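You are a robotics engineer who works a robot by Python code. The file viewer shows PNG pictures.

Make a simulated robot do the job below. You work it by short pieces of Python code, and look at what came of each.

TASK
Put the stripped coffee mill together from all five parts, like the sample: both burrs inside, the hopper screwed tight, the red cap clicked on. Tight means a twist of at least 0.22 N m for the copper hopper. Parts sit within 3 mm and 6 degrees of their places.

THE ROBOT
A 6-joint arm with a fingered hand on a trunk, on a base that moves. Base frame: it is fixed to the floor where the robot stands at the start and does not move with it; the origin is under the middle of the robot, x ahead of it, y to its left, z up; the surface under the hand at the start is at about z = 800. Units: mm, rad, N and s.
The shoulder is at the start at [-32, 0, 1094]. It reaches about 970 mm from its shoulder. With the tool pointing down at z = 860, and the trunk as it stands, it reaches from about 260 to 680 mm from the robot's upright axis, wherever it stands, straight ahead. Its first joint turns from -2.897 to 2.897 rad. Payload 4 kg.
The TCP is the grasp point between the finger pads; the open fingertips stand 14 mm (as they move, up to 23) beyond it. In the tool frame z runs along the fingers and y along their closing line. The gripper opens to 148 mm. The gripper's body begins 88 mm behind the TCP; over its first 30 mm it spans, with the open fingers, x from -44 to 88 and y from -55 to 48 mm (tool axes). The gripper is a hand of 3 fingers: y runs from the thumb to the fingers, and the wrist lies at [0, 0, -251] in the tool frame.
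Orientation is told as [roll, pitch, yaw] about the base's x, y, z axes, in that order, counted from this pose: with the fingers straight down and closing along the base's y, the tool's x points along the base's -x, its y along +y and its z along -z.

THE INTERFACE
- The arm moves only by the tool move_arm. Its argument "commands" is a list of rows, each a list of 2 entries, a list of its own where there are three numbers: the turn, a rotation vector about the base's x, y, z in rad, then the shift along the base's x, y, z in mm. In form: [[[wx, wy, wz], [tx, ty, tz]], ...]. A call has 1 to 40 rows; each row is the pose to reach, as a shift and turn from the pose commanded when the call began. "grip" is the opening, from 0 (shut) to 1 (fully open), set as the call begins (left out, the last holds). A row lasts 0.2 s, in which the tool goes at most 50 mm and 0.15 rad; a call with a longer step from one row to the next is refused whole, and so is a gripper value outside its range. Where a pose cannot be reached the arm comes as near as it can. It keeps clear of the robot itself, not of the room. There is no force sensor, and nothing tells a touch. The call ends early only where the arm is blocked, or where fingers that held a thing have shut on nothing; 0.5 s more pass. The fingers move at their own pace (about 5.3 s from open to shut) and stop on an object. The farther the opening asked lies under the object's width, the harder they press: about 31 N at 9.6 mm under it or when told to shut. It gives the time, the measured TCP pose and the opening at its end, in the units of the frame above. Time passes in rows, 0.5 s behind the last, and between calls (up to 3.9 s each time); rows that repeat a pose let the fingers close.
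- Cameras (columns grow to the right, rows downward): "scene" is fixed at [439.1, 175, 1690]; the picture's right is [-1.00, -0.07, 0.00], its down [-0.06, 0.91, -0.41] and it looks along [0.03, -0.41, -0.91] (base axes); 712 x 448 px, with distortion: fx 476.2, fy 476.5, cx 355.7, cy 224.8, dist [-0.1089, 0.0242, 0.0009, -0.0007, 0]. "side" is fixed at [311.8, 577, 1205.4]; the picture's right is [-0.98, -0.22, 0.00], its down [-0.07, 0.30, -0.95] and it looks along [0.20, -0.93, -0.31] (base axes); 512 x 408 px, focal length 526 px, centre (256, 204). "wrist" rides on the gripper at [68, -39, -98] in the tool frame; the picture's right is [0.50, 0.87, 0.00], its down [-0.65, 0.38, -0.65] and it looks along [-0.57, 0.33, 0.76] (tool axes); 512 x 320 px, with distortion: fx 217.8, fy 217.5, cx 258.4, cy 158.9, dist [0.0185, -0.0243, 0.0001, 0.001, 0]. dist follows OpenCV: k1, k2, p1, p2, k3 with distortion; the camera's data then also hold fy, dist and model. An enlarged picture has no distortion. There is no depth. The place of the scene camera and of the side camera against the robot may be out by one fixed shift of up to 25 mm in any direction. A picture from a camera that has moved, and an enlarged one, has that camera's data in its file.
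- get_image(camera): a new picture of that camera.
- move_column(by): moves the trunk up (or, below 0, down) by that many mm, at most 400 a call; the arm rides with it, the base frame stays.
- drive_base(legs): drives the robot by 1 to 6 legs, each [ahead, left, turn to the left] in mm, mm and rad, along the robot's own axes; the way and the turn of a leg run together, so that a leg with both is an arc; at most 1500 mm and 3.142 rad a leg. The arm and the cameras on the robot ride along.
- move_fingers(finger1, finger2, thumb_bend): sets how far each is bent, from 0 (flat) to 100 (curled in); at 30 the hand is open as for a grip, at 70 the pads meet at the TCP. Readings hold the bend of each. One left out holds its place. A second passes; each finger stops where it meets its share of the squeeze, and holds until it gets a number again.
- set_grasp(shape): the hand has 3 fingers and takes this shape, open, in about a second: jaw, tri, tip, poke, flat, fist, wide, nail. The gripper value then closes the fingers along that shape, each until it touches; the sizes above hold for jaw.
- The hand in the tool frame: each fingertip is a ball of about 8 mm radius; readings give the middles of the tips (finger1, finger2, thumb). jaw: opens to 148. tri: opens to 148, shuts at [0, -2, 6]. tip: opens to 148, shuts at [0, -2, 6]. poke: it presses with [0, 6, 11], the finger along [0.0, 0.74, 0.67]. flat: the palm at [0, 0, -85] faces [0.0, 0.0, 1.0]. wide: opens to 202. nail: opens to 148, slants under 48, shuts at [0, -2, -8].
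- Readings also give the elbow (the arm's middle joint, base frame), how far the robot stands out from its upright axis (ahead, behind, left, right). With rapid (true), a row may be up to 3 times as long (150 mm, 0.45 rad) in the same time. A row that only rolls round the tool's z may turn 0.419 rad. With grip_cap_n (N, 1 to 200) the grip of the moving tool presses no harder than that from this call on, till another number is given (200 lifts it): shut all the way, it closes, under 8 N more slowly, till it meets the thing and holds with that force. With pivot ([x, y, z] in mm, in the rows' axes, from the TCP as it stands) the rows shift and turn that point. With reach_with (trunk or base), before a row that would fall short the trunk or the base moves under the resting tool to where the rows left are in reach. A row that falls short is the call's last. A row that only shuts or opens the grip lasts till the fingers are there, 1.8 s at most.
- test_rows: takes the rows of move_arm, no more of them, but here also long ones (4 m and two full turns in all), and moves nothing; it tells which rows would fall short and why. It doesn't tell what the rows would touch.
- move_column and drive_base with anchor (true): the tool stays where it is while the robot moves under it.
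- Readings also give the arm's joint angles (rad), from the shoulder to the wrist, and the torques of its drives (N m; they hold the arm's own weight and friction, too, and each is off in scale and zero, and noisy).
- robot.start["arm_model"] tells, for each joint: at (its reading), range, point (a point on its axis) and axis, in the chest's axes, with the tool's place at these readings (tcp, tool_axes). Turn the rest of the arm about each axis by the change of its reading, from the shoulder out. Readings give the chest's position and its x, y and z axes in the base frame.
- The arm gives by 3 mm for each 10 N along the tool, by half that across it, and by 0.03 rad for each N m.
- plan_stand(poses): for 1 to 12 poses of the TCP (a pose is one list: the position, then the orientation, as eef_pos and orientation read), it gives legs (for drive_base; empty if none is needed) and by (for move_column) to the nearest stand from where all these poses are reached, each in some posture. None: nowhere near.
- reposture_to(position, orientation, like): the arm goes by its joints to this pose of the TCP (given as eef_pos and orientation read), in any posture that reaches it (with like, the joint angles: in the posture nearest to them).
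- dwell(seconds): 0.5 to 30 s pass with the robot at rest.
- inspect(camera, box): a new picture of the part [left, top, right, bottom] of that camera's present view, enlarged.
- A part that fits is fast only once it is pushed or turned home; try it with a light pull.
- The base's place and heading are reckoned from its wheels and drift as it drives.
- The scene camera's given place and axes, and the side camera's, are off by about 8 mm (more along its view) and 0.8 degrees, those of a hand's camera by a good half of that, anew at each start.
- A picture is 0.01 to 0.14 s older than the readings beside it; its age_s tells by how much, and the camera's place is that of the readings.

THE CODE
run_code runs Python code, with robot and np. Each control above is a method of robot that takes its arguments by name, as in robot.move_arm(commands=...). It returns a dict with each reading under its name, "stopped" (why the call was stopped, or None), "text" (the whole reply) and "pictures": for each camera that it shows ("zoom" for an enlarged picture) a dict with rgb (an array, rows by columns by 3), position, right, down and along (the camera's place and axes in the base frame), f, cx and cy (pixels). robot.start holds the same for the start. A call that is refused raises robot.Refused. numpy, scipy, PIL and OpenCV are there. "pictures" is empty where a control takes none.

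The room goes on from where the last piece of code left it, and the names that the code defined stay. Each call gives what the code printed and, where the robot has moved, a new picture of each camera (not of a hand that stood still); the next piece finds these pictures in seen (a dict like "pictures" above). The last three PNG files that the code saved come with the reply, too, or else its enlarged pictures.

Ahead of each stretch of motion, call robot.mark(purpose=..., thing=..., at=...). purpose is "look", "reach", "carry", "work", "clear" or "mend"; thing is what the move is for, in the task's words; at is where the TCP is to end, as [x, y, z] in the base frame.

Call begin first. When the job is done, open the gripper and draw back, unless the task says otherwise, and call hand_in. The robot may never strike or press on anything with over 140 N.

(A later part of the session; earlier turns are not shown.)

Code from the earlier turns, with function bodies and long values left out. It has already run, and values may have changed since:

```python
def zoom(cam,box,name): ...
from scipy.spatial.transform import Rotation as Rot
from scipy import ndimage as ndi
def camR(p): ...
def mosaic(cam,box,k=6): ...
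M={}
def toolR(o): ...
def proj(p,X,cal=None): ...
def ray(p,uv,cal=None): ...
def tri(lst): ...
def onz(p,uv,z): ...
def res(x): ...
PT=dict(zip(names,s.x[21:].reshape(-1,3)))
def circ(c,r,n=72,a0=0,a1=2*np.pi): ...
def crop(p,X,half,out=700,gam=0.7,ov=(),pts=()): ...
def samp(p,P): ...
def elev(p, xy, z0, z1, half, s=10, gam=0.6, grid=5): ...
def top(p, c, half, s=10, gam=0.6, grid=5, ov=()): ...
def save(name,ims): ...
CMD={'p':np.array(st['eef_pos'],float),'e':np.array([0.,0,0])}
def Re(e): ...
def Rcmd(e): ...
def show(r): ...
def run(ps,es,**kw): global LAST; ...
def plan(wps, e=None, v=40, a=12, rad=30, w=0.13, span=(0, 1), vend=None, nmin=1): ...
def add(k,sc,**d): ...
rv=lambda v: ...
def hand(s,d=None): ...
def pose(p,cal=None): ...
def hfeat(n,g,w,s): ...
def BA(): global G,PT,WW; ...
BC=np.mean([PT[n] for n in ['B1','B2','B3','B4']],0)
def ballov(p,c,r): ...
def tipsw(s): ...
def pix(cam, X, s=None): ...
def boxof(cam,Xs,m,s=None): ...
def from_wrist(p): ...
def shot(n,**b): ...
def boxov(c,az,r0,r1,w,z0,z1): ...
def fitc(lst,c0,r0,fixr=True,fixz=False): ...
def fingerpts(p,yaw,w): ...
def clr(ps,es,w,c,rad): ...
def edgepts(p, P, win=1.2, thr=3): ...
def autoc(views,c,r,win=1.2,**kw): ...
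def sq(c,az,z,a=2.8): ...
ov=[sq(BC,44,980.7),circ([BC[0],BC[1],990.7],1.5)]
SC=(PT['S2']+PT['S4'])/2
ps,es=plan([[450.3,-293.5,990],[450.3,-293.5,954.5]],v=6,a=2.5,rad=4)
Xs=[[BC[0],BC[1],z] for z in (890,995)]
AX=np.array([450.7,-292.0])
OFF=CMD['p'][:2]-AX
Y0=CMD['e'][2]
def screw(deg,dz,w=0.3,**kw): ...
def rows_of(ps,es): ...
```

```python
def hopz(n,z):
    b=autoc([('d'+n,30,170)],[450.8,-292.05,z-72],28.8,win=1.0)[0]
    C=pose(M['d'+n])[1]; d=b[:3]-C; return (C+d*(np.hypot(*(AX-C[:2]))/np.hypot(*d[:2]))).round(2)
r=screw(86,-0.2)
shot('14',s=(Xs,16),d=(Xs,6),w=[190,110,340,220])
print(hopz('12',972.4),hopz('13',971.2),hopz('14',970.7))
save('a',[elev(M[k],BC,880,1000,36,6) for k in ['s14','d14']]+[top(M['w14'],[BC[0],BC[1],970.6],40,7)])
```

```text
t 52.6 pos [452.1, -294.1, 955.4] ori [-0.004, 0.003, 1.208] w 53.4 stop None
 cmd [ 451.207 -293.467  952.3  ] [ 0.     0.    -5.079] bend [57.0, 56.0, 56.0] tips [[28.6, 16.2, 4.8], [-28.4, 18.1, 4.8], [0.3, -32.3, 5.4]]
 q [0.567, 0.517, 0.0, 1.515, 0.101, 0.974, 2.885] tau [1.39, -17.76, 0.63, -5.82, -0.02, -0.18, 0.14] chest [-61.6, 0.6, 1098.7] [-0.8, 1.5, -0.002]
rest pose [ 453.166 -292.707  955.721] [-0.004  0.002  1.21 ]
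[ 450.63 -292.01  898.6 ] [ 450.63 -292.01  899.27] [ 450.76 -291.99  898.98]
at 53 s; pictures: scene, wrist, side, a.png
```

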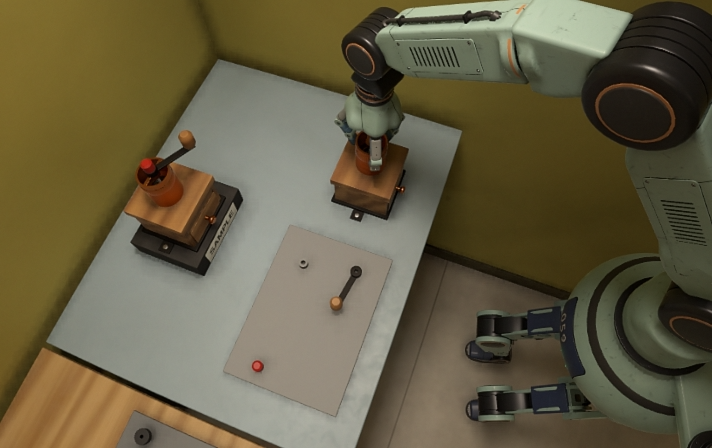

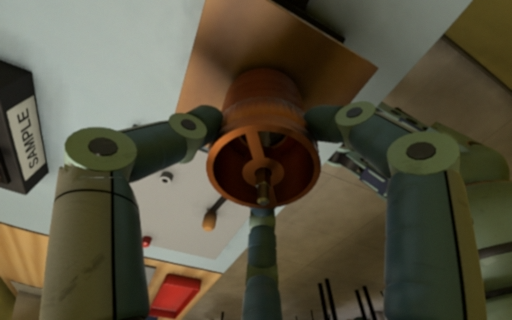

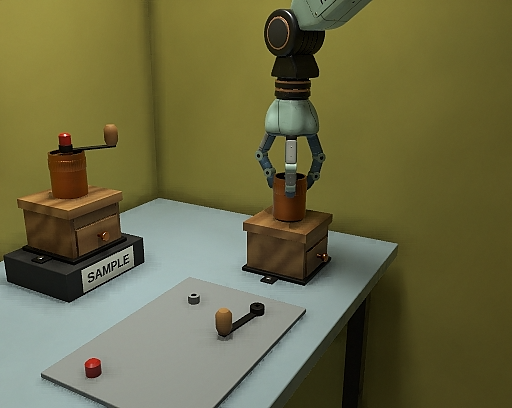

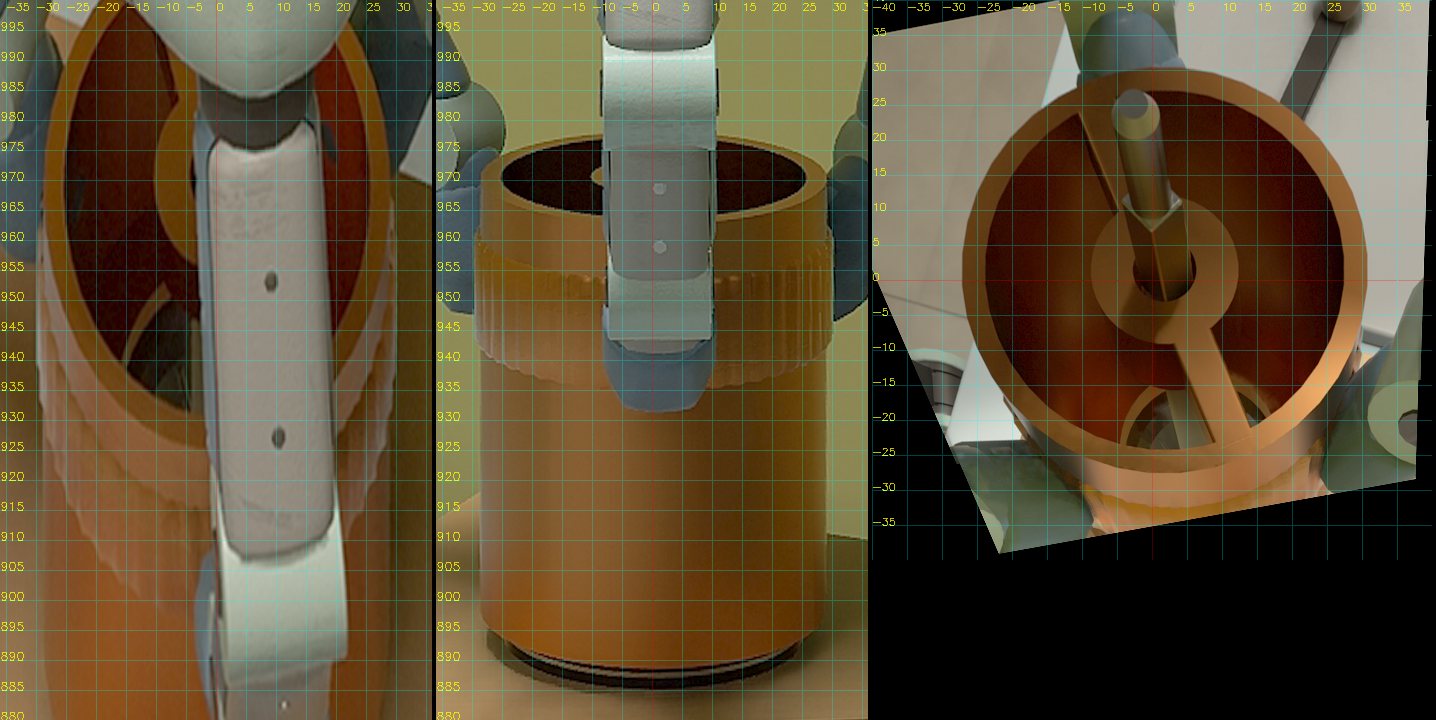

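```python
r=run([CMD['p']],[CMD['e']],grip=0.47)
n=17; st_=np.ones(n); st_[0]=st_[-1]=0.4; st_[1]=st_[-2]=0.8; f=np.cumsum(st_)/st_.sum()
ps=CMD['p']+f[:,None]*(np.array([450.5,-291.9,955.5])-CMD['p']); es=CMD['e']+f[:,None]*(np.array([0,0,Y0])-CMD['e'])
r=run(ps,es)
r=run([CMD['p']],[CMD['e']],grip=0.0,grip_cap_n=16)
AX=np.array([450.5,-291.9]); OFF=np.zeros(2)
shot('15',w=[190,110,340,220])
r=screw(160,-1.8)
shot('16',s=(Xs,16),d=(Xs,6),w=[190,110,340,220])
print(hopz('16',970))
save('a',[elev(M[k],BC,880,1000,36,6) for k in ['s16','d16']]+[top(M[k],[BC[0],BC[1],970.3],34,6) for k in ['w15','w16']])
```

```text
t 53.6 pos [451.2, -292.8, 951.8] ori [-0.003, 0.003, 1.207] w 69.5 stop None
 cmd [ 451.207 -293.467  952.3  ] [ 0.     0.    -5.079] bend [51.0, 51.0, 51.0] tips [[37.9, 20.8, 6.7], [-37.3, 22.2, 5.6], [0.0, -42.6, 5.3]]
 q [0.567, 0.52, 0.0, 1.518, 0.101, 0.969, 2.885] tau [1.86, -20.95, 0.74, -6.41, -0.09, -0.1, 0.11] chest [-61.3, 0.4, 1098.7] [-0.8, 1.5, -0.002]
t 57.3 pos [451.3, -292.4, 956.6] ori [0.003, -0.002, 0.614] w 69.4 stop None
 cmd [ 450.5 -291.9  955.5] [0.    0.    0.611] bend [51.0, 51.0, 51.0] tips [[37.9, 20.8, 6.7], [-37.3, 20.7, 5.4], [0.0, -42.6, 5.3]]
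 q [0.567, 0.515, 0.0, 1.517, 0.101, 0.979, -2.803] tau [1.59, -21.05, 0.68, -6.35, -0.1, -0.2, 0.1] chest [-61.2, 0.4, 1098.7] [-0.8, 1.5, -0.002]
t 58.7 pos [451.2, -293.1, 955.5] ori [-0.002, 0.0, 0.608] w 52.8 stop None
 cmd [ 450.5 -291.9  955.5] [0.    0.    0.611] bend [56.0, 56.0, 56.0] tips [[29.7, 16.0, 5.7], [-29.5, 16.9, 6.5], [-0.6, -32.5, 4.4]]
 q [0.567, 0.515, 0.0, 1.518, 0.101, 0.977, -2.798] tau [1.83, -21.29, 0.65, -7.0, -0.05, 0.03, 0.09] chest [-61.2, 0.3, 1098.7] [-0.8, 1.5, -0.002]
rest pose [ 450.495 -293.976  955.737] [ 0.    -0.     0.609]
t 61.5 pos [451.0, -293.4, 953.3] ori [-0.004, -0.003, -2.18] w 52.8 stop None
 cmd [ 450.5 -291.9  953.7] [ 0.     0.    -2.182] bend [56.0, 56.0, 56.0] tips [[29.7, 16.0, 5.7], [-29.5, 16.9, 6.5], [-0.6, -32.5, 4.4]]
 q [0.565, 0.518, 0.0, 1.513, 0.099, 0.981, -0.007] tau [1.94, -20.42, 0.59, -6.48, -0.03, -0.01, 0.13] chest [-61.2, 0.4, 1098.7] [-0.8, 1.5, -0.002]
rest pose [ 451.792 -292.065  954.406] [-0.002 -0.001 -2.181]
[ 450.6  -291.88  897.19]
at 61 s; pictures: scene, wrist, side, a.png
```

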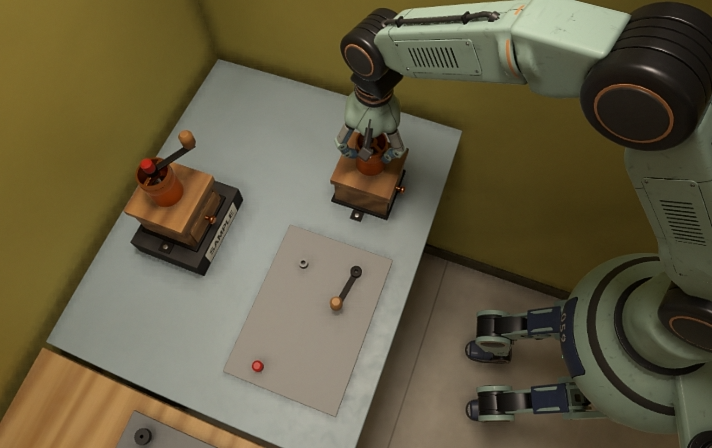

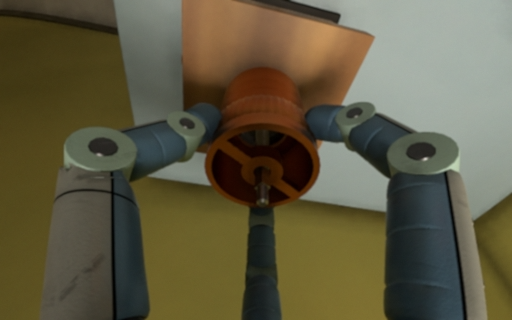

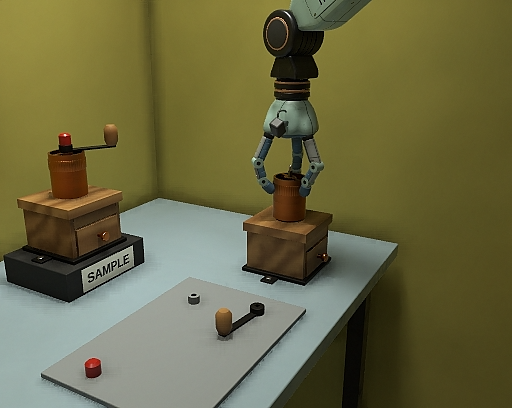

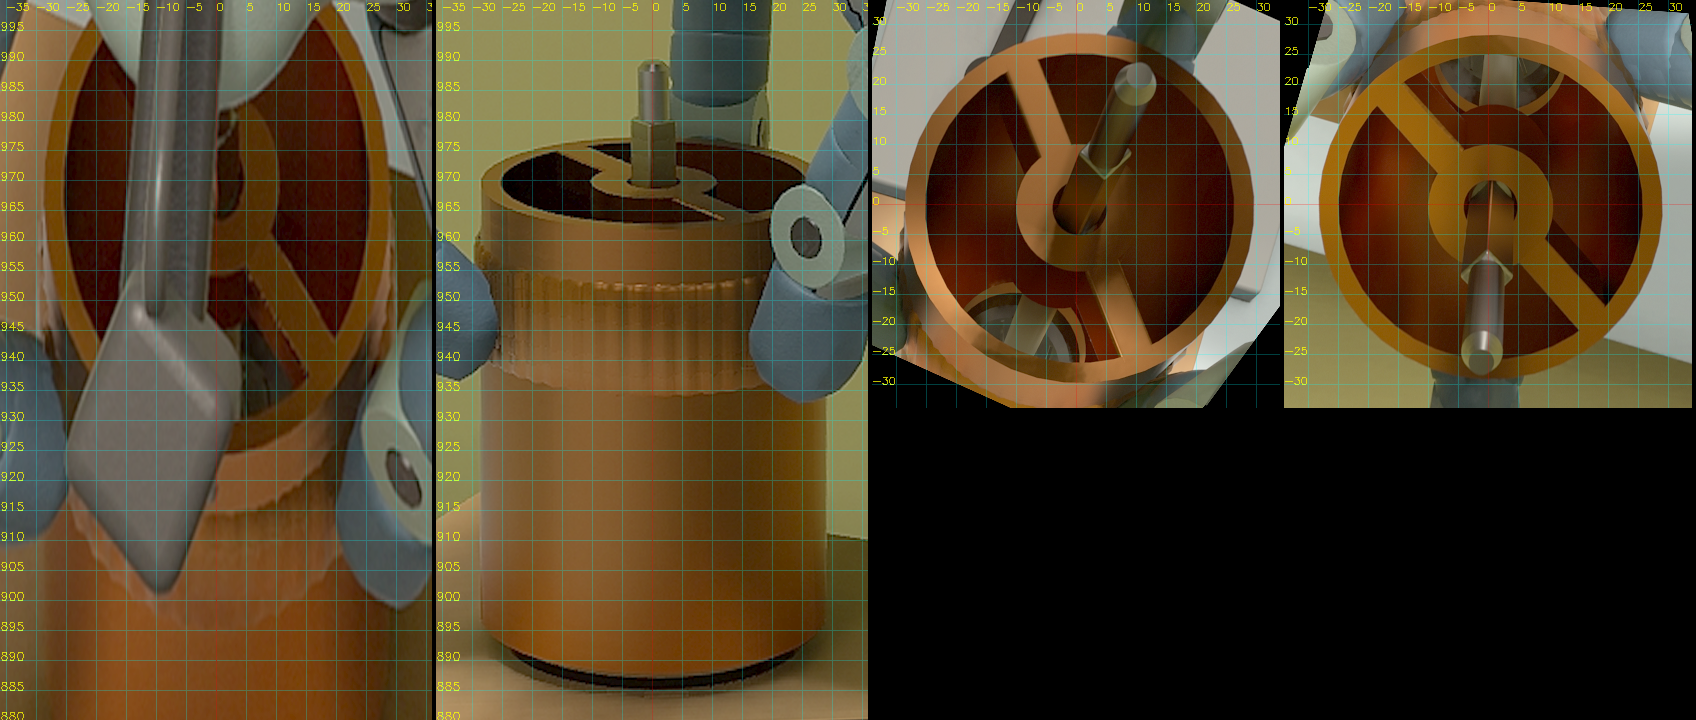

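```python
r=screw(166,-1.0)
shot('17',d=(Xs,6),w=[190,110,340,220])
save('a',[elev(M['d17'],BC,878.8,998.8,36,7),elev(M['d0'],[805.1,-178.4],928.9,1048.9,36,7)]+[top(M[k],[BC[0],BC[1],969],34,7) for k in ['w17']])
```

```text
t 64.2 pos [449.5, -293.9, 953.9] ori [0.001, -0.001, 1.201] w 52.6 stop None
 cmd [ 450.5 -291.9  952.7] [ 0.     0.    -5.079] bend [57.0, 56.0, 56.0] tips [[29.7, 16.0, 5.7], [-29.5, 15.8, 6.7], [0.2, -34.4, 4.6]]
 q [0.569, 0.517, 0.0, 1.52, 0.105, 0.974, 2.889] tau [1.97, -20.12, 0.75, -6.81, -0.1, 0.04, 0.1] chest [-61.3, 0.4, 1098.7] [-0.8, 1.5, -0.002]
rest pose [ 450.694 -293.043  952.416] [-0.001 -0.002  1.202]
at 64 s; pictures: scene, wrist, side, a.png
```

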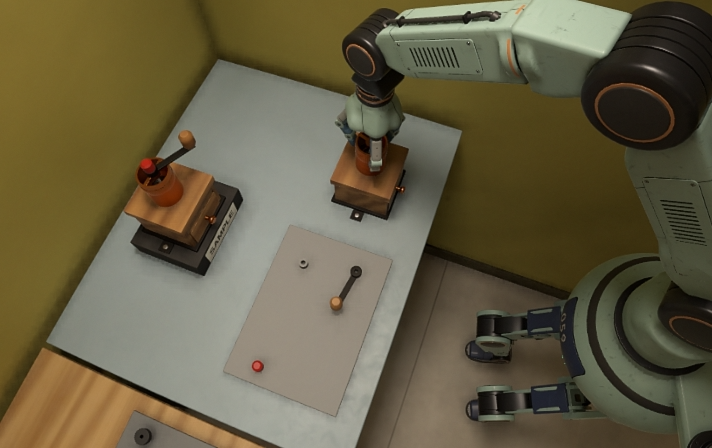

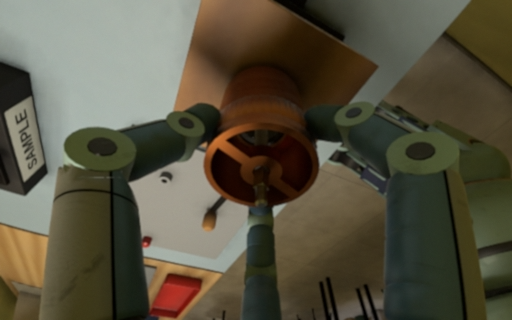

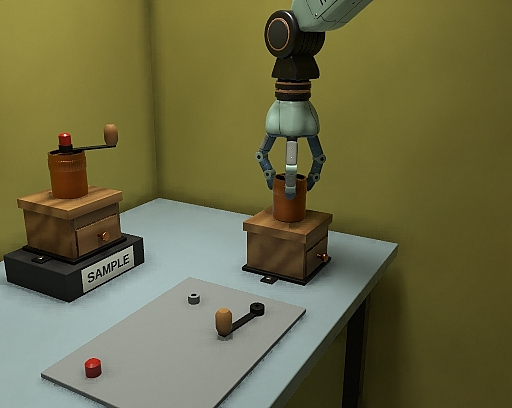

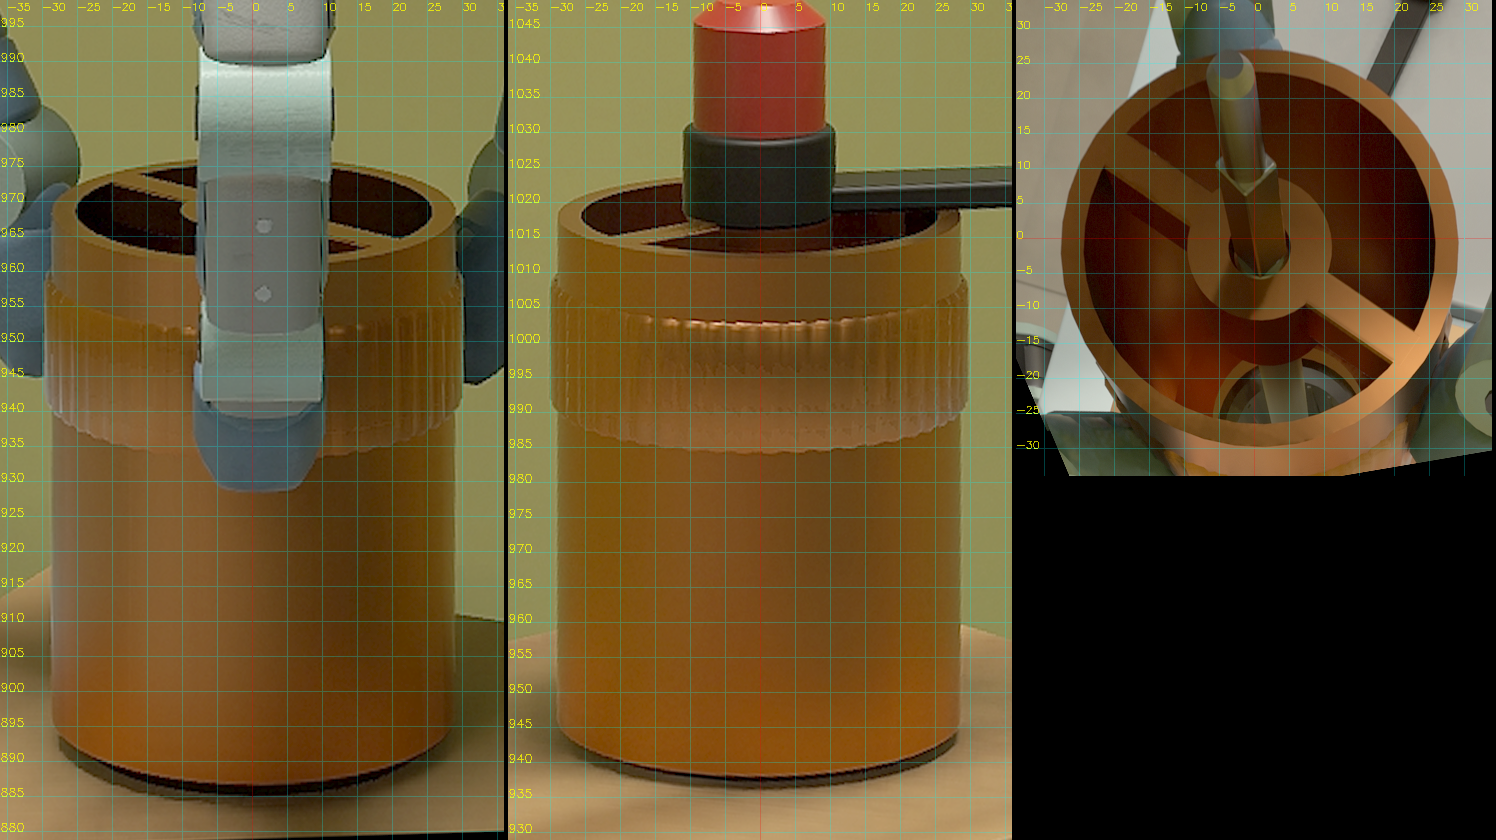

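```python
r=run([CMD['p']],[CMD['e']],grip=0.47)
ps=CMD['p']+f[:,None]*(np.array([450.5,-291.4,953.5])-CMD['p']); es=CMD['e']+f[:,None]*(np.array([0,0,Y0])-CMD['e'])
r=run(ps,es)
r=run([CMD['p']],[CMD['e']],grip=0.0,grip_cap_n=16)
AX=np.array([450.5,-291.4])
shot('18',w=[190,110,340,220])
r=screw(125,-1.4)
shot('19',s=(Xs,16),d=(Xs,6),w=[190,110,340,220])
save('a',[elev(M[k],BC,880,1000,36,6) for k in ['s19','d19']]+[top(M[k],[BC[0],BC[1],968.5],34,6) for k in ['w18','w19']])
```

```text
t 65.2 pos [449.5, -293.9, 953.9] ori [0.0, -0.002, 1.204] w 69.8 stop None
 cmd [ 450.5 -291.9  952.7] [ 0.     0.    -5.079] bend [51.0, 51.0, 51.0] tips [[36.9, 20.8, 5.7], [-36.9, 20.7, 6.2], [-0.3, -43.2, 6.2]]
 q [0.569, 0.518, 0.0, 1.518, 0.105, 0.976, 2.887] tau [1.81, -20.6, 0.67, -6.48, -0.05, -0.11, 0.05] chest [-61.3, 0.4, 1098.7] [-0.8, 1.5, -0.002]
t 69.0 pos [450.3, -291.5, 954.0] ori [0.004, 0.001, 0.61] w 69.9 stop None
 cmd [ 450.5 -291.4  953.5] [0.    0.    0.611] bend [51.0, 51.0, 51.0] tips [[36.9, 20.8, 5.7], [-36.9, 20.7, 6.2], [-0.3, -43.2, 6.2]]
 q [0.567, 0.518, 0.0, 1.517, 0.103, 0.979, -2.801] tau [1.59, -20.88, 0.7, -6.66, -0.04, -0.09, 0.09] chest [-61.2, 0.4, 1098.7] [-0.8, 1.5, -0.002]
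t 70.5 pos [450.9, -292.5, 952.9] ori [0.002, 0.0, 0.607] w 53.2 stop None
 cmd [ 450.5 -291.4  953.5] [0.    0.    0.611] bend [57.0, 56.0, 55.0] tips [[28.6, 17.3, 6.1], [-29.0, 16.7, 5.6], [0.3, -33.7, 5.0]]
 q [0.567, 0.518, 0.0, 1.517, 0.103, 0.977, -2.796] tau [1.82, -20.83, 0.6, -6.53, -0.02, 0.35, 0.08] chest [-61.1, 0.3, 1098.7] [-0.8, 1.5, -0.002]
rest pose [ 451.662 -292.855  953.134] [0.002 0.002 0.607]
t 72.9 pos [450.8, -292.4, 952.4] ori [0.003, -0.005, -1.574] w 52.9 stop None
 cmd [ 450.5 -291.4  952.1] [ 0.     0.    -1.571] bend [57.0, 56.0, 56.0] tips [[27.9, 16.4, 6.4], [-29.0, 16.7, 5.6], [0.3, -33.7, 5.0]]
 q [0.565, 0.515, 0.0, 1.525, 0.099, 0.963, -0.614] tau [0.49, -20.22, 0.66, -5.82, 0.24, 0.56, 0.13] chest [-61.1, 0.1, 1098.7] [-0.8, 1.5, -0.002]
rest pose [ 451.064 -292.508  953.092] [ 0.003 -0.004 -1.571]
at 73 s; pictures: scene, wrist, side, a.png
```

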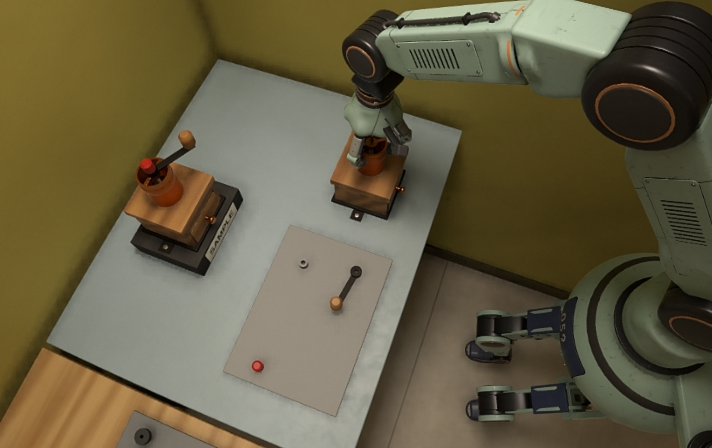

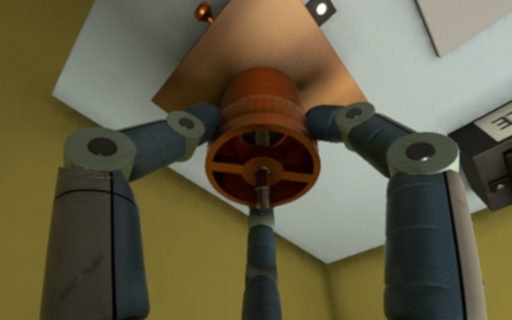

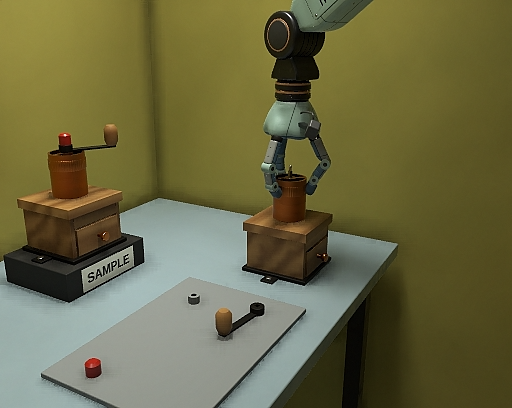

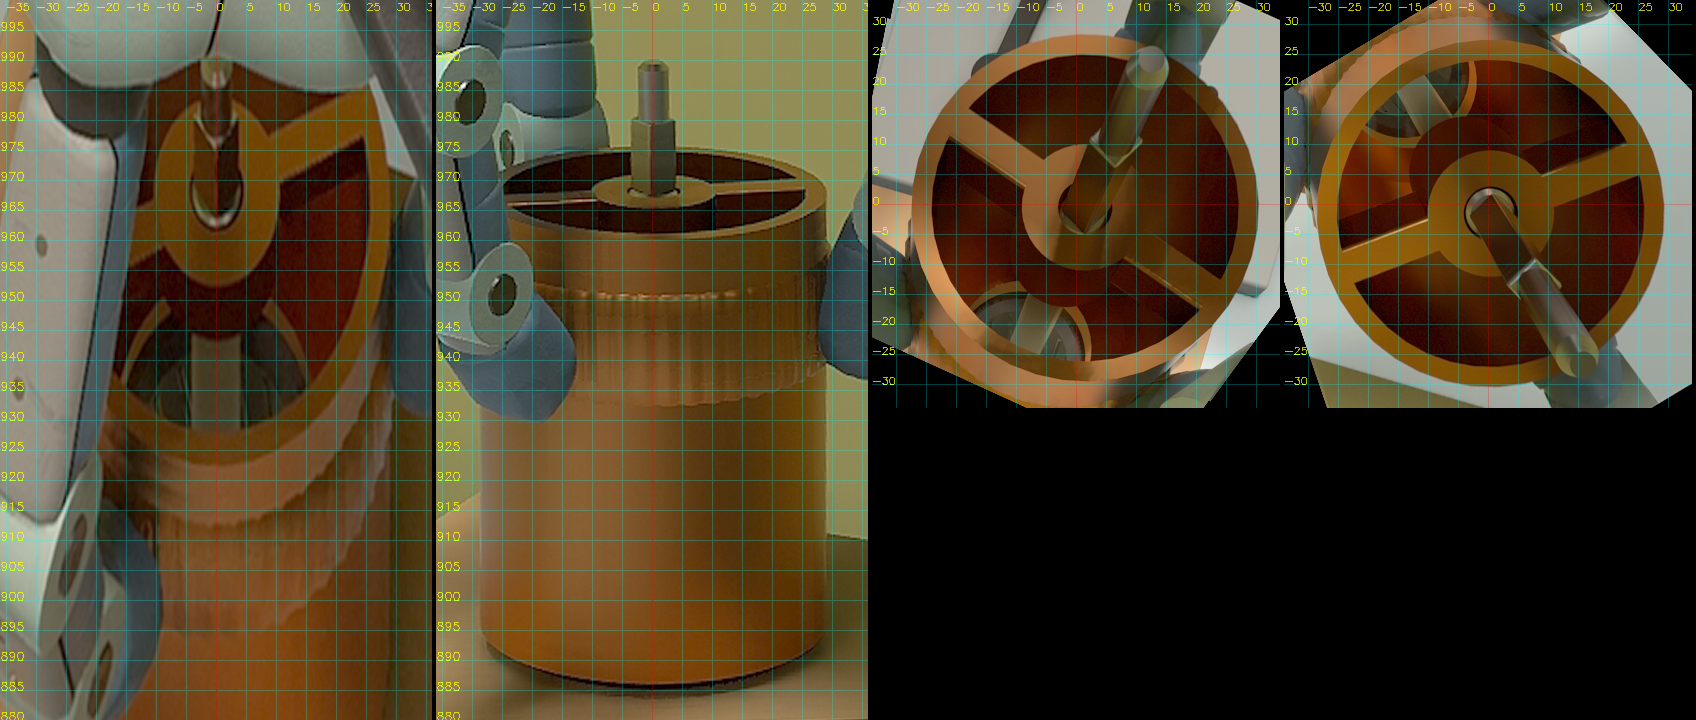

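```python
AX=np.array([450.5,-291.9])
r=screw(60,-0.3,w=0.2)
shot('20',d=(Xs,6),w=[190,110,340,220])
save('a',[elev(M[k],BC,880,1000,36,5) for k in ['d20']]+[top(M[k],[BC[0],BC[1],968],34,7) for k in ['w20']])
```

```text
t 74.8 pos [450.9, -292.6, 952.0] ori [0.003, -0.001, -2.614] w 52.9 stop None
 cmd [ 450.5 -291.9  951.8] [ 0.     0.    -2.618] bend [57.0, 56.0, 56.0] tips [[29.4, 16.2, 5.7], [-29.0, 16.7, 5.6], [0.3, -33.7, 5.0]]
 q [0.565, 0.518, 0.0, 1.522, 0.099, 0.969, 0.428] tau [1.62, -20.12, 0.68, -6.56, 0.19, 0.15, 0.15] chest [-61.3, 0.2, 1098.7] [-0.8, 1.5, -0.002]
rest pose [ 451.308 -291.492  951.692] [ 0.002 -0.003 -2.615]
at 75 s; pictures: scene, wrist, side, a.png
```

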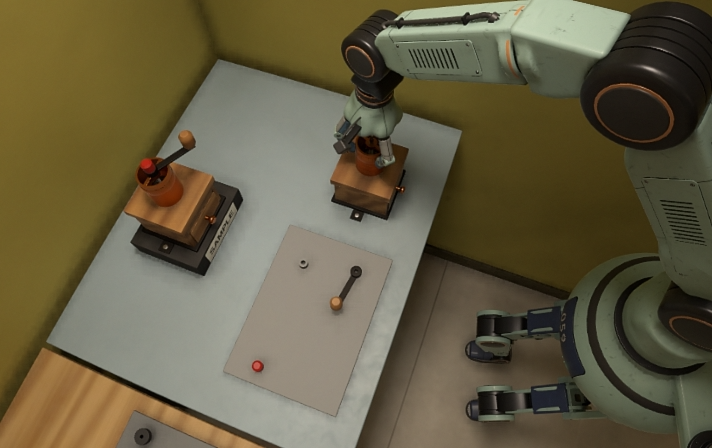

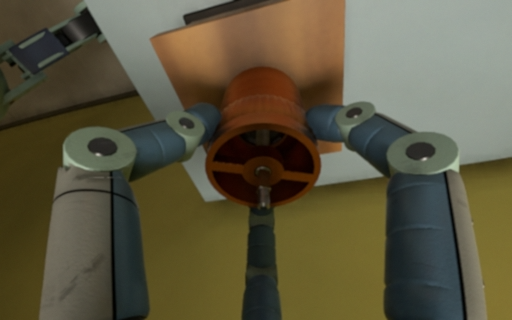

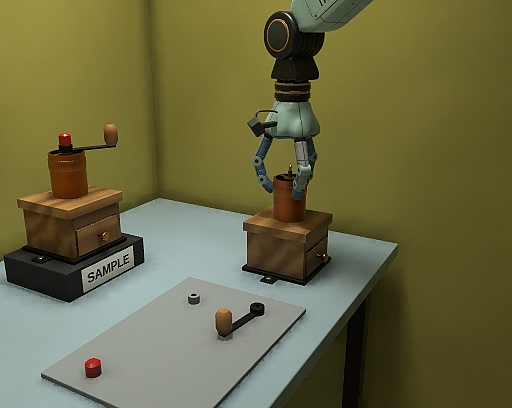

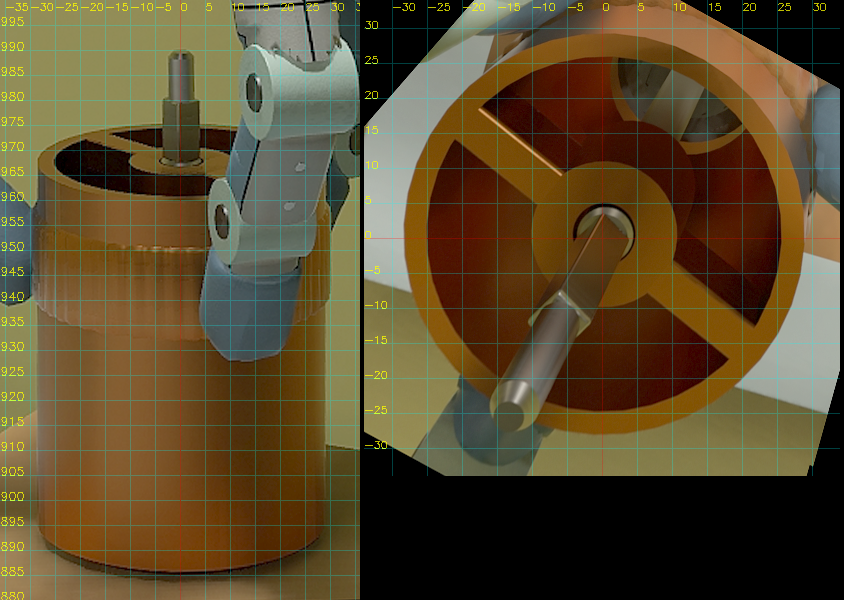

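```python
r=screw(75,-0.3,w=0.2)
shot('21',d=(Xs,6),w=[190,110,340,220])
save('a',[elev(M[k],BC,880,1000,36,5) for k in ['d21']]+[top(M[k],[BC[0],BC[1],967.5],34,7) for k in ['w21']])
```

```text
t 77.0 pos [450.0, -291.7, 952.4] ori [-0.001, -0.001, 2.356] w 52.8 stop None
 cmd [ 450.5 -291.9  951.5] [ 0.     0.    -3.927] bend [56.0, 56.0, 56.0] tips [[29.0, 16.3, 5.3], [-29.0, 16.7, 5.6], [0.3, -33.7, 5.0]]
 q [0.565, 0.52, 0.0, 1.52, 0.101, 0.97, 1.74] tau [1.84, -20.89, 0.6, -6.4, 0.0, -0.16, 0.15] chest [-61.3, 0.4, 1098.7] [-0.8, 1.5, -0.002]
rest pose [ 452.026 -291.153  952.342] [-0.     0.001  2.355]
at 77 s; pictures: scene, wrist, side, a.png
```

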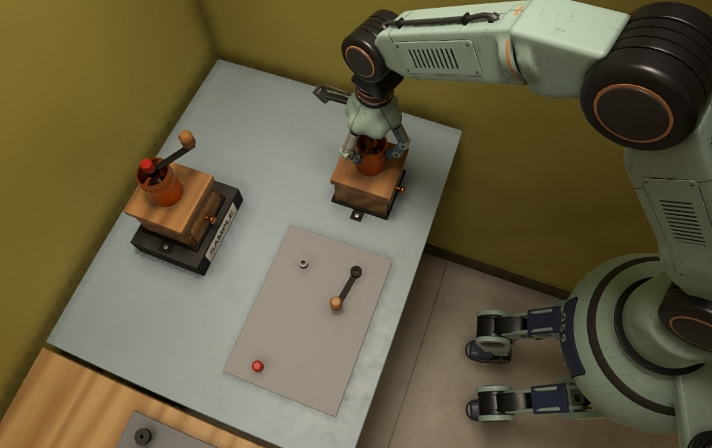

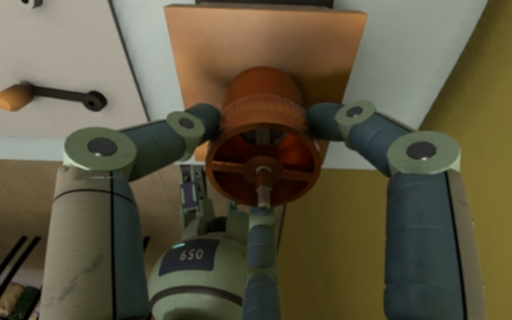

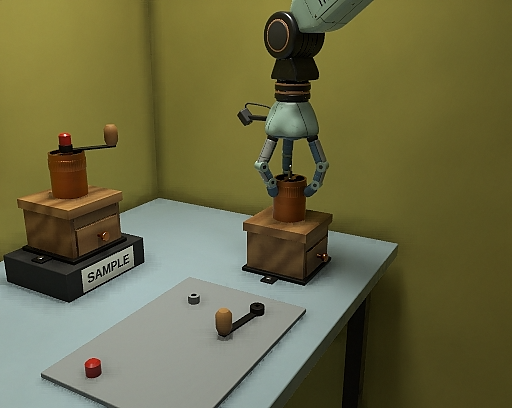

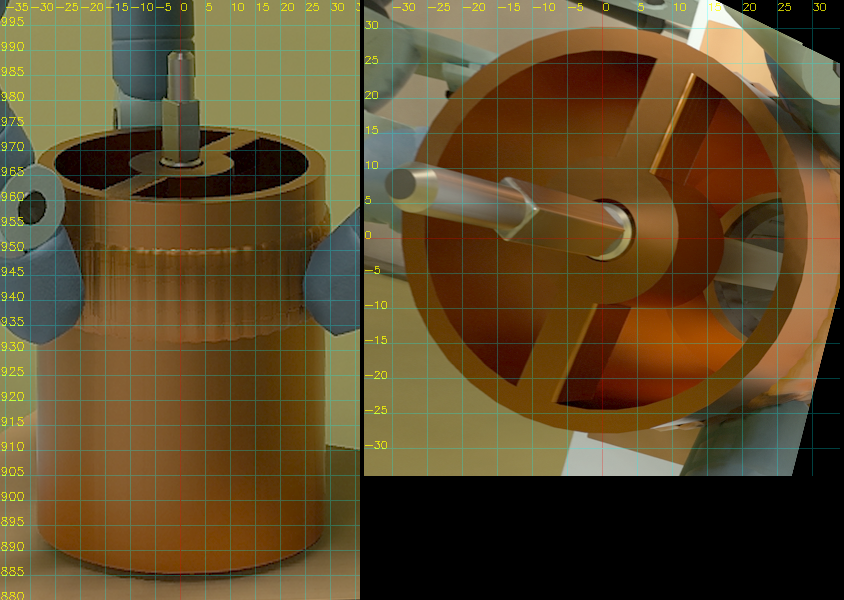

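```python
r=screw(66,-0.3,w=0.2)
shot('22',d=(Xs,6),w=[190,110,340,220])
save('a',[elev(M[k],BC,880,1000,36,5) for k in ['d22']]+[top(M[k],[BC[0],BC[1],967],34,7) for k in ['w22']])
```

```text
t 79.0 pos [449.5, -294.5, 952.3] ori [-0.001, -0.001, 1.225] w 52.6 stop None
 cmd [ 450.5 -291.9  951.2] [ 0.     0.    -5.079] bend [58.0, 56.0, 55.0] tips [[26.4, 16.6, 4.8], [-26.0, 23.5, 5.1], [0.1, -33.5, 6.1]]
 q [0.571, 0.52, 0.0, 1.522, 0.106, 0.969, 2.862] tau [-2.81, -21.3, 0.6, -6.46, 2.07, 0.0, 0.82] chest [-62.5, -0.2, 1098.5] [-0.9, 1.4, -0.002]
rest pose [ 448.962 -295.429  950.812] [-0.002 -0.003  1.226]
at 79 s; pictures: scene, wrist, side, a.png
```

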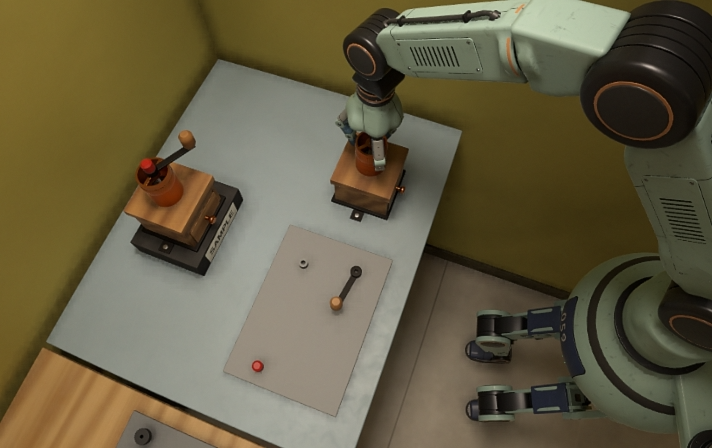

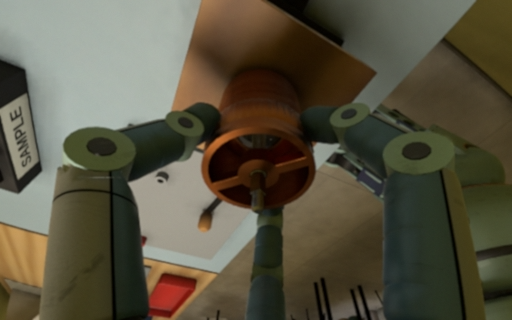

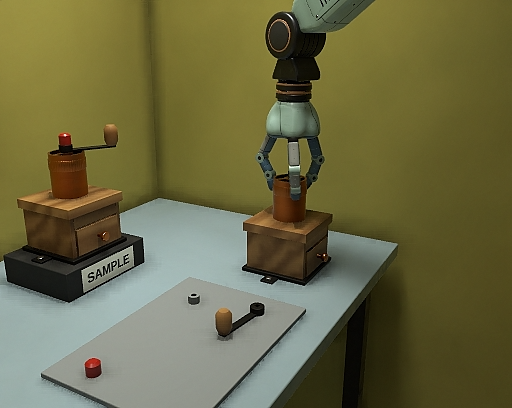

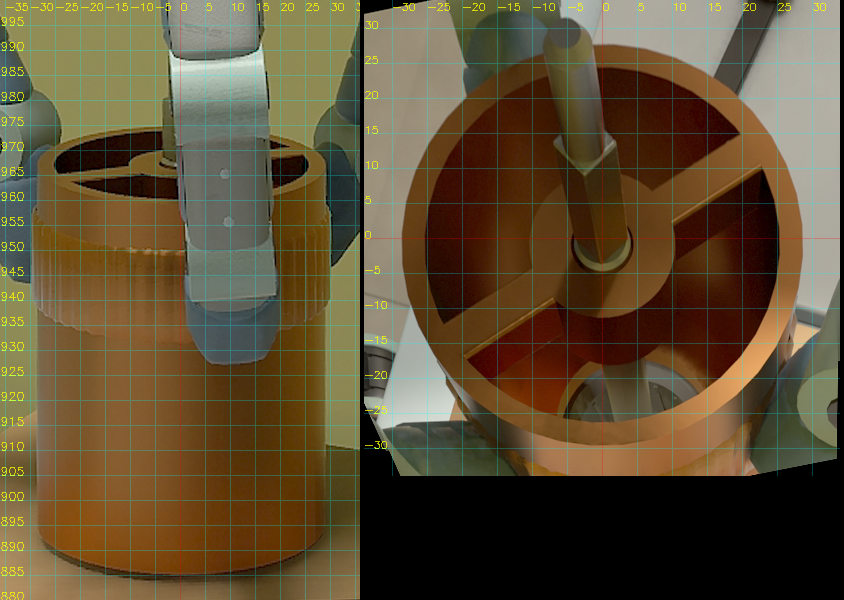

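```python
shot('23',s=[315,255,375,320],d=[205,295,275,345])
HB=PT['hub']
x=autoc([('s23',130,380),('d23',180,380)],HB,11,fixr=False); print(x); HB=x[0][:3]
x=autoc([('s23',0,360),('d23',0,360)],PT['knob'],6.8,fixr=False); print(x); KB=x[0][:3]
print(np.degrees(np.arctan2(*(KB-HB)[1::-1])),np.linalg.norm((KB-HB)[:2]))
ov=[sq(HB,65.3,HB[2],3.2)]
save('a',[top(M[k],HB,16,13,0.4,ov=ov) for k in ['s23','d23','w3']])
save('b',[elev(M['d23'],HB,795,835,22,12,0.45),crop(M['d23'],(HB+KB)/2-[0,0,10],42,600,0.5)])
```

```text
rest pose [ 448.962 -295.429  950.812] [-0.002 -0.003  1.226]
(array([464.936, -98.576, 820.744,  10.851]), np.float64(0.08), [22, 25])
(array([496.648, -30.085, 846.954,   6.984]), np.float64(0.07), [25, 24])
65.15582721406304 75.47555743124191
at 79 s; pictures: a.png, b.png
```

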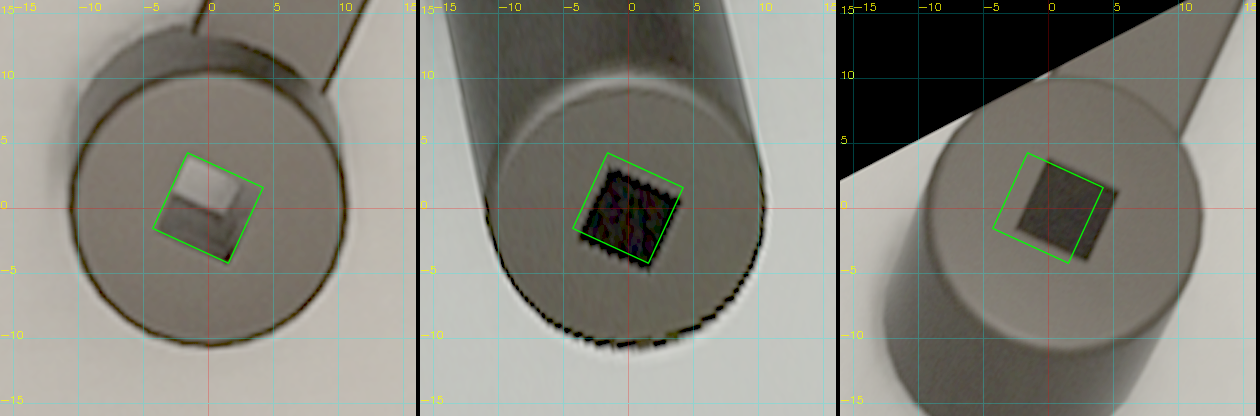

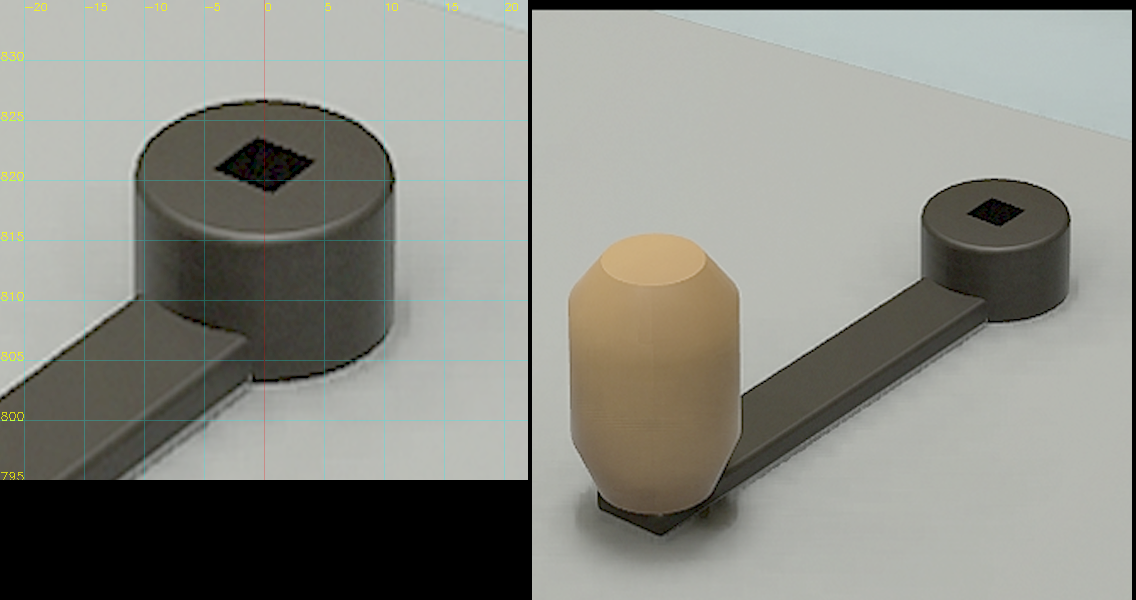

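```python
robot.mark(purpose='clear',thing='copper hopper',at=[450.5,-291.9,1015])
r=run([CMD['p']],[CMD['e']],grip=0.48)
robot.mark(purpose='reach',thing='crank',at=[465,-98.6,823.5])
ps,es=plan([[450.5,-291.9,1040],[464.8,-98.4,985],[464.8,-98.4,848]],e=[0,0,np.radians(-144.8)],v=30,a=5,rad=[36,70],span=(0.02,0.97),w=0.142)
print(len(ps),clr(ps,es,70,[BC[0],BC[1],991],4).min(),clr(ps,es,70,[BC[0],BC[1],968],30).min(),np.abs(np.diff(es[:,2])).max()); r=run(ps,es)
Xh=[[HB[0],HB[1],z] for z in (810,860)]
shot('24',s=(Xs,16),d=(Xh,36),w=[180,0,350,200])
M['d24b']=mosaic('side',boxof('side',Xs,6))
save('a',[crop(M[k],HB+[0,0,10],58,600,0.6,ov=[circ(HB,11)]+[ballov(M[k],c,8) for c in tipsw('24')]) for k in ['d24','w24']])
save('b',[elev(M[k],BC,955,1000,16,14) for k in ['s24','d24b']]+[top(M['s24'],[BC[0],BC[1],979.8],12,22,ov=[sq(BC,44,979.8)])])
```

```text
t 80.3 pos [451.0, -290.8, 951.1] ori [0.0, 0.0, 1.204] w 71.7 stop None
 cmd [ 450.5 -291.9  951.2] [ 0.     0.    -5.079] bend [51.0, 51.0, 51.0] tips [[37.7, 21.7, 5.8], [-37.8, 21.9, 5.9], [0.1, -44.5, 5.7]]
 q [0.565, 0.52, 0.0, 1.522, 0.105, 0.969, 2.889] tau [1.85, -20.72, 0.65, -6.55, -0.06, -0.09, 0.06] chest [-60.6, -0.1, 1098.8] [-0.8, 1.5, -0.002]
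25 20.4 3.1 0.13881597537944845
t 85.6 pos [466.2, -98.9, 849.0] ori [0.003, 0.001, -2.525] w 71.4 stop None
 cmd [464.8 -98.4 848. ] [ 0.     0.    -2.527] bend [51.0, 51.0, 51.0] tips [[37.7, 21.7, 5.8], [-37.8, 21.9, 5.9], [0.1, -44.5, 5.7]]
 q [0.199, 0.548, 0.0, 1.805, 0.054, 0.632, 0.714] tau [0.47, -20.16, 0.62, -5.12, -0.03, -0.14, 0.11] chest [-60.5, -0.1, 1098.8] [-0.8, 1.5, -0.002]
rest pose [465.23  -98.423 846.202] [ 0.002  0.003 -2.526]
at 86 s; pictures: scene, wrist, side, a.png, b.png
```

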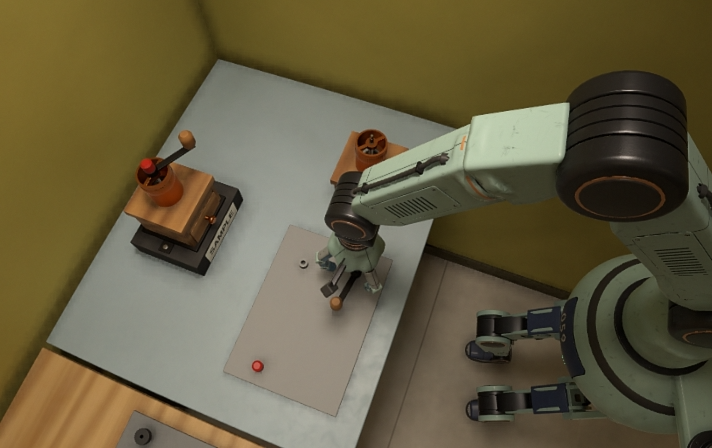

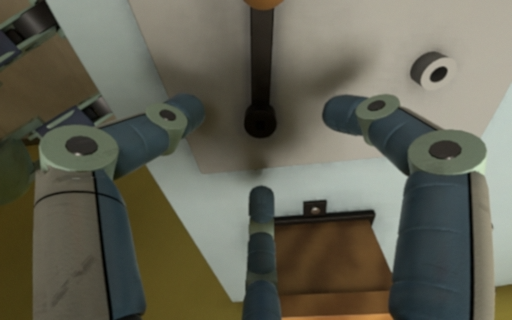

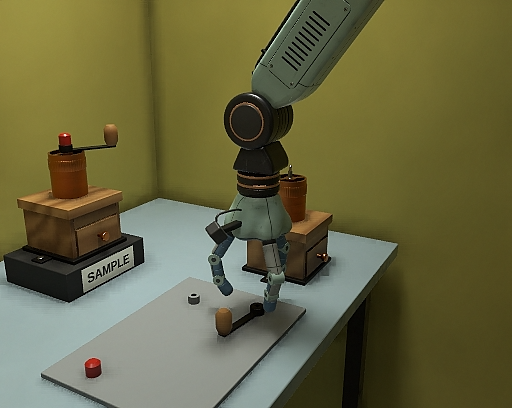

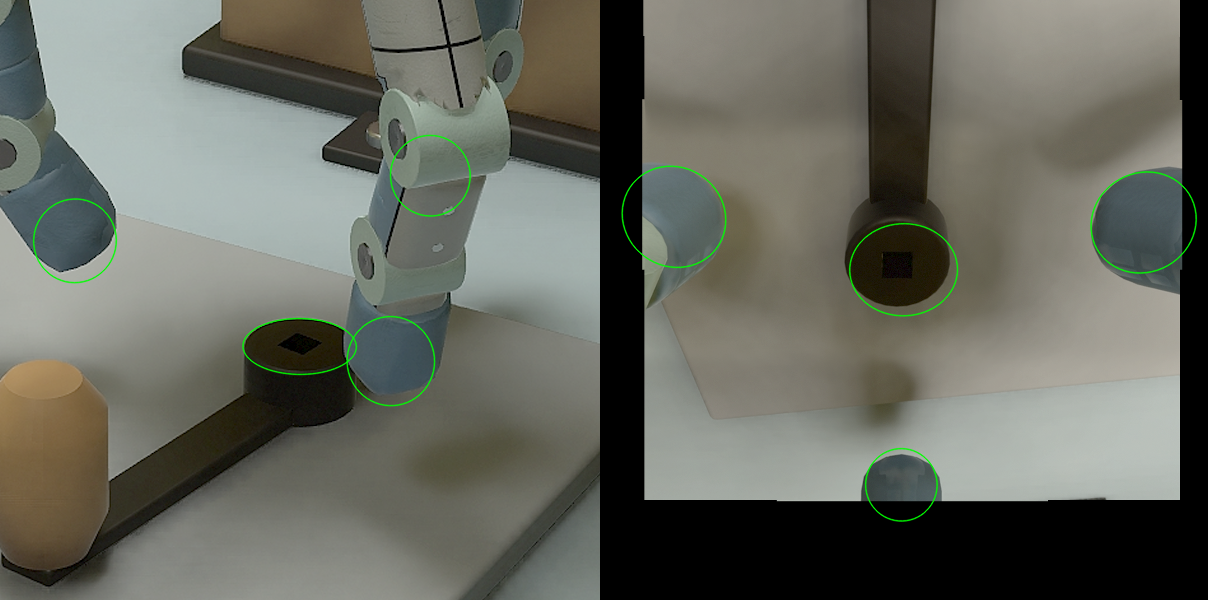

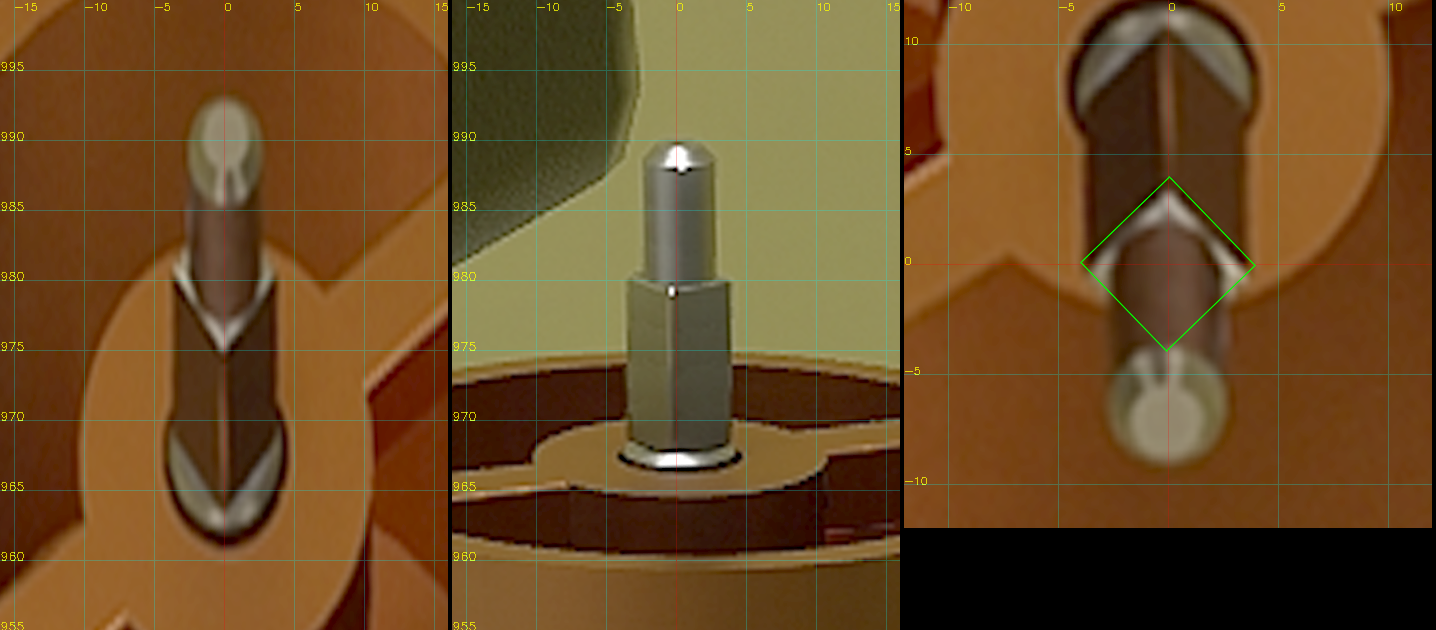

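```python
ps,es=plan([[463.7,-98.2,823.4]],v=6,a=3); print(len(ps))
r=run(ps,es,grip=0.21)
r=run([CMD['p']],[CMD['e']],grip=0.0,grip_cap_n=18)
shot('25',d=([HB,KB],22),w=[180,0,350,200])
save('a',[crop(M[k],HB+[8,18,5],52,700,0.6,ov=[circ(HB,11),circ(KB,7)]) for k in ['d25','w25']])
```

```text
7
t 87.4 pos [464.4, -98.4, 826.0] ori [0.003, 0.001, -2.526] w 31.1 stop None
 cmd [463.7 -98.2 823.4] [ 0.     0.    -2.527] bend [61.0, 61.0, 62.0] tips [[20.4, 12.4, 6.0], [-20.8, 12.9, 5.5], [0.0, -22.6, 6.4]]
 q [0.197, 0.593, 0.0, 1.81, 0.058, 0.583, 0.712] tau [0.81, -19.96, 0.58, -4.5, -0.01, -0.15, 0.05] chest [-60.6, -0.1, 1098.8] [-0.8, 1.5, -0.002]
t 88.6 pos [464.3, -98.4, 825.9] ori [0.003, 0.001, -2.526] w 16.5 stop None
 cmd [463.7 -98.2 823.4] [ 0.     0.    -2.527] bend [66.0, 66.0, 65.0] tips [[14.0, 8.0, 6.0], [-12.7, 8.3, 4.9], [-0.3, -16.1, 6.3]]
 q [0.197, 0.593, 0.0, 1.81, 0.058, 0.581, 0.71] tau [0.74, -19.93, 0.74, -4.86, -0.04, -0.12, 0.1] chest [-60.6, -0.1, 1098.8] [-0.8, 1.5, -0.002]
rest pose [464.58  -97.023 823.698] [ 0.004  0.002 -2.524]
at 89 s; pictures: scene, wrist, side, a.png
```

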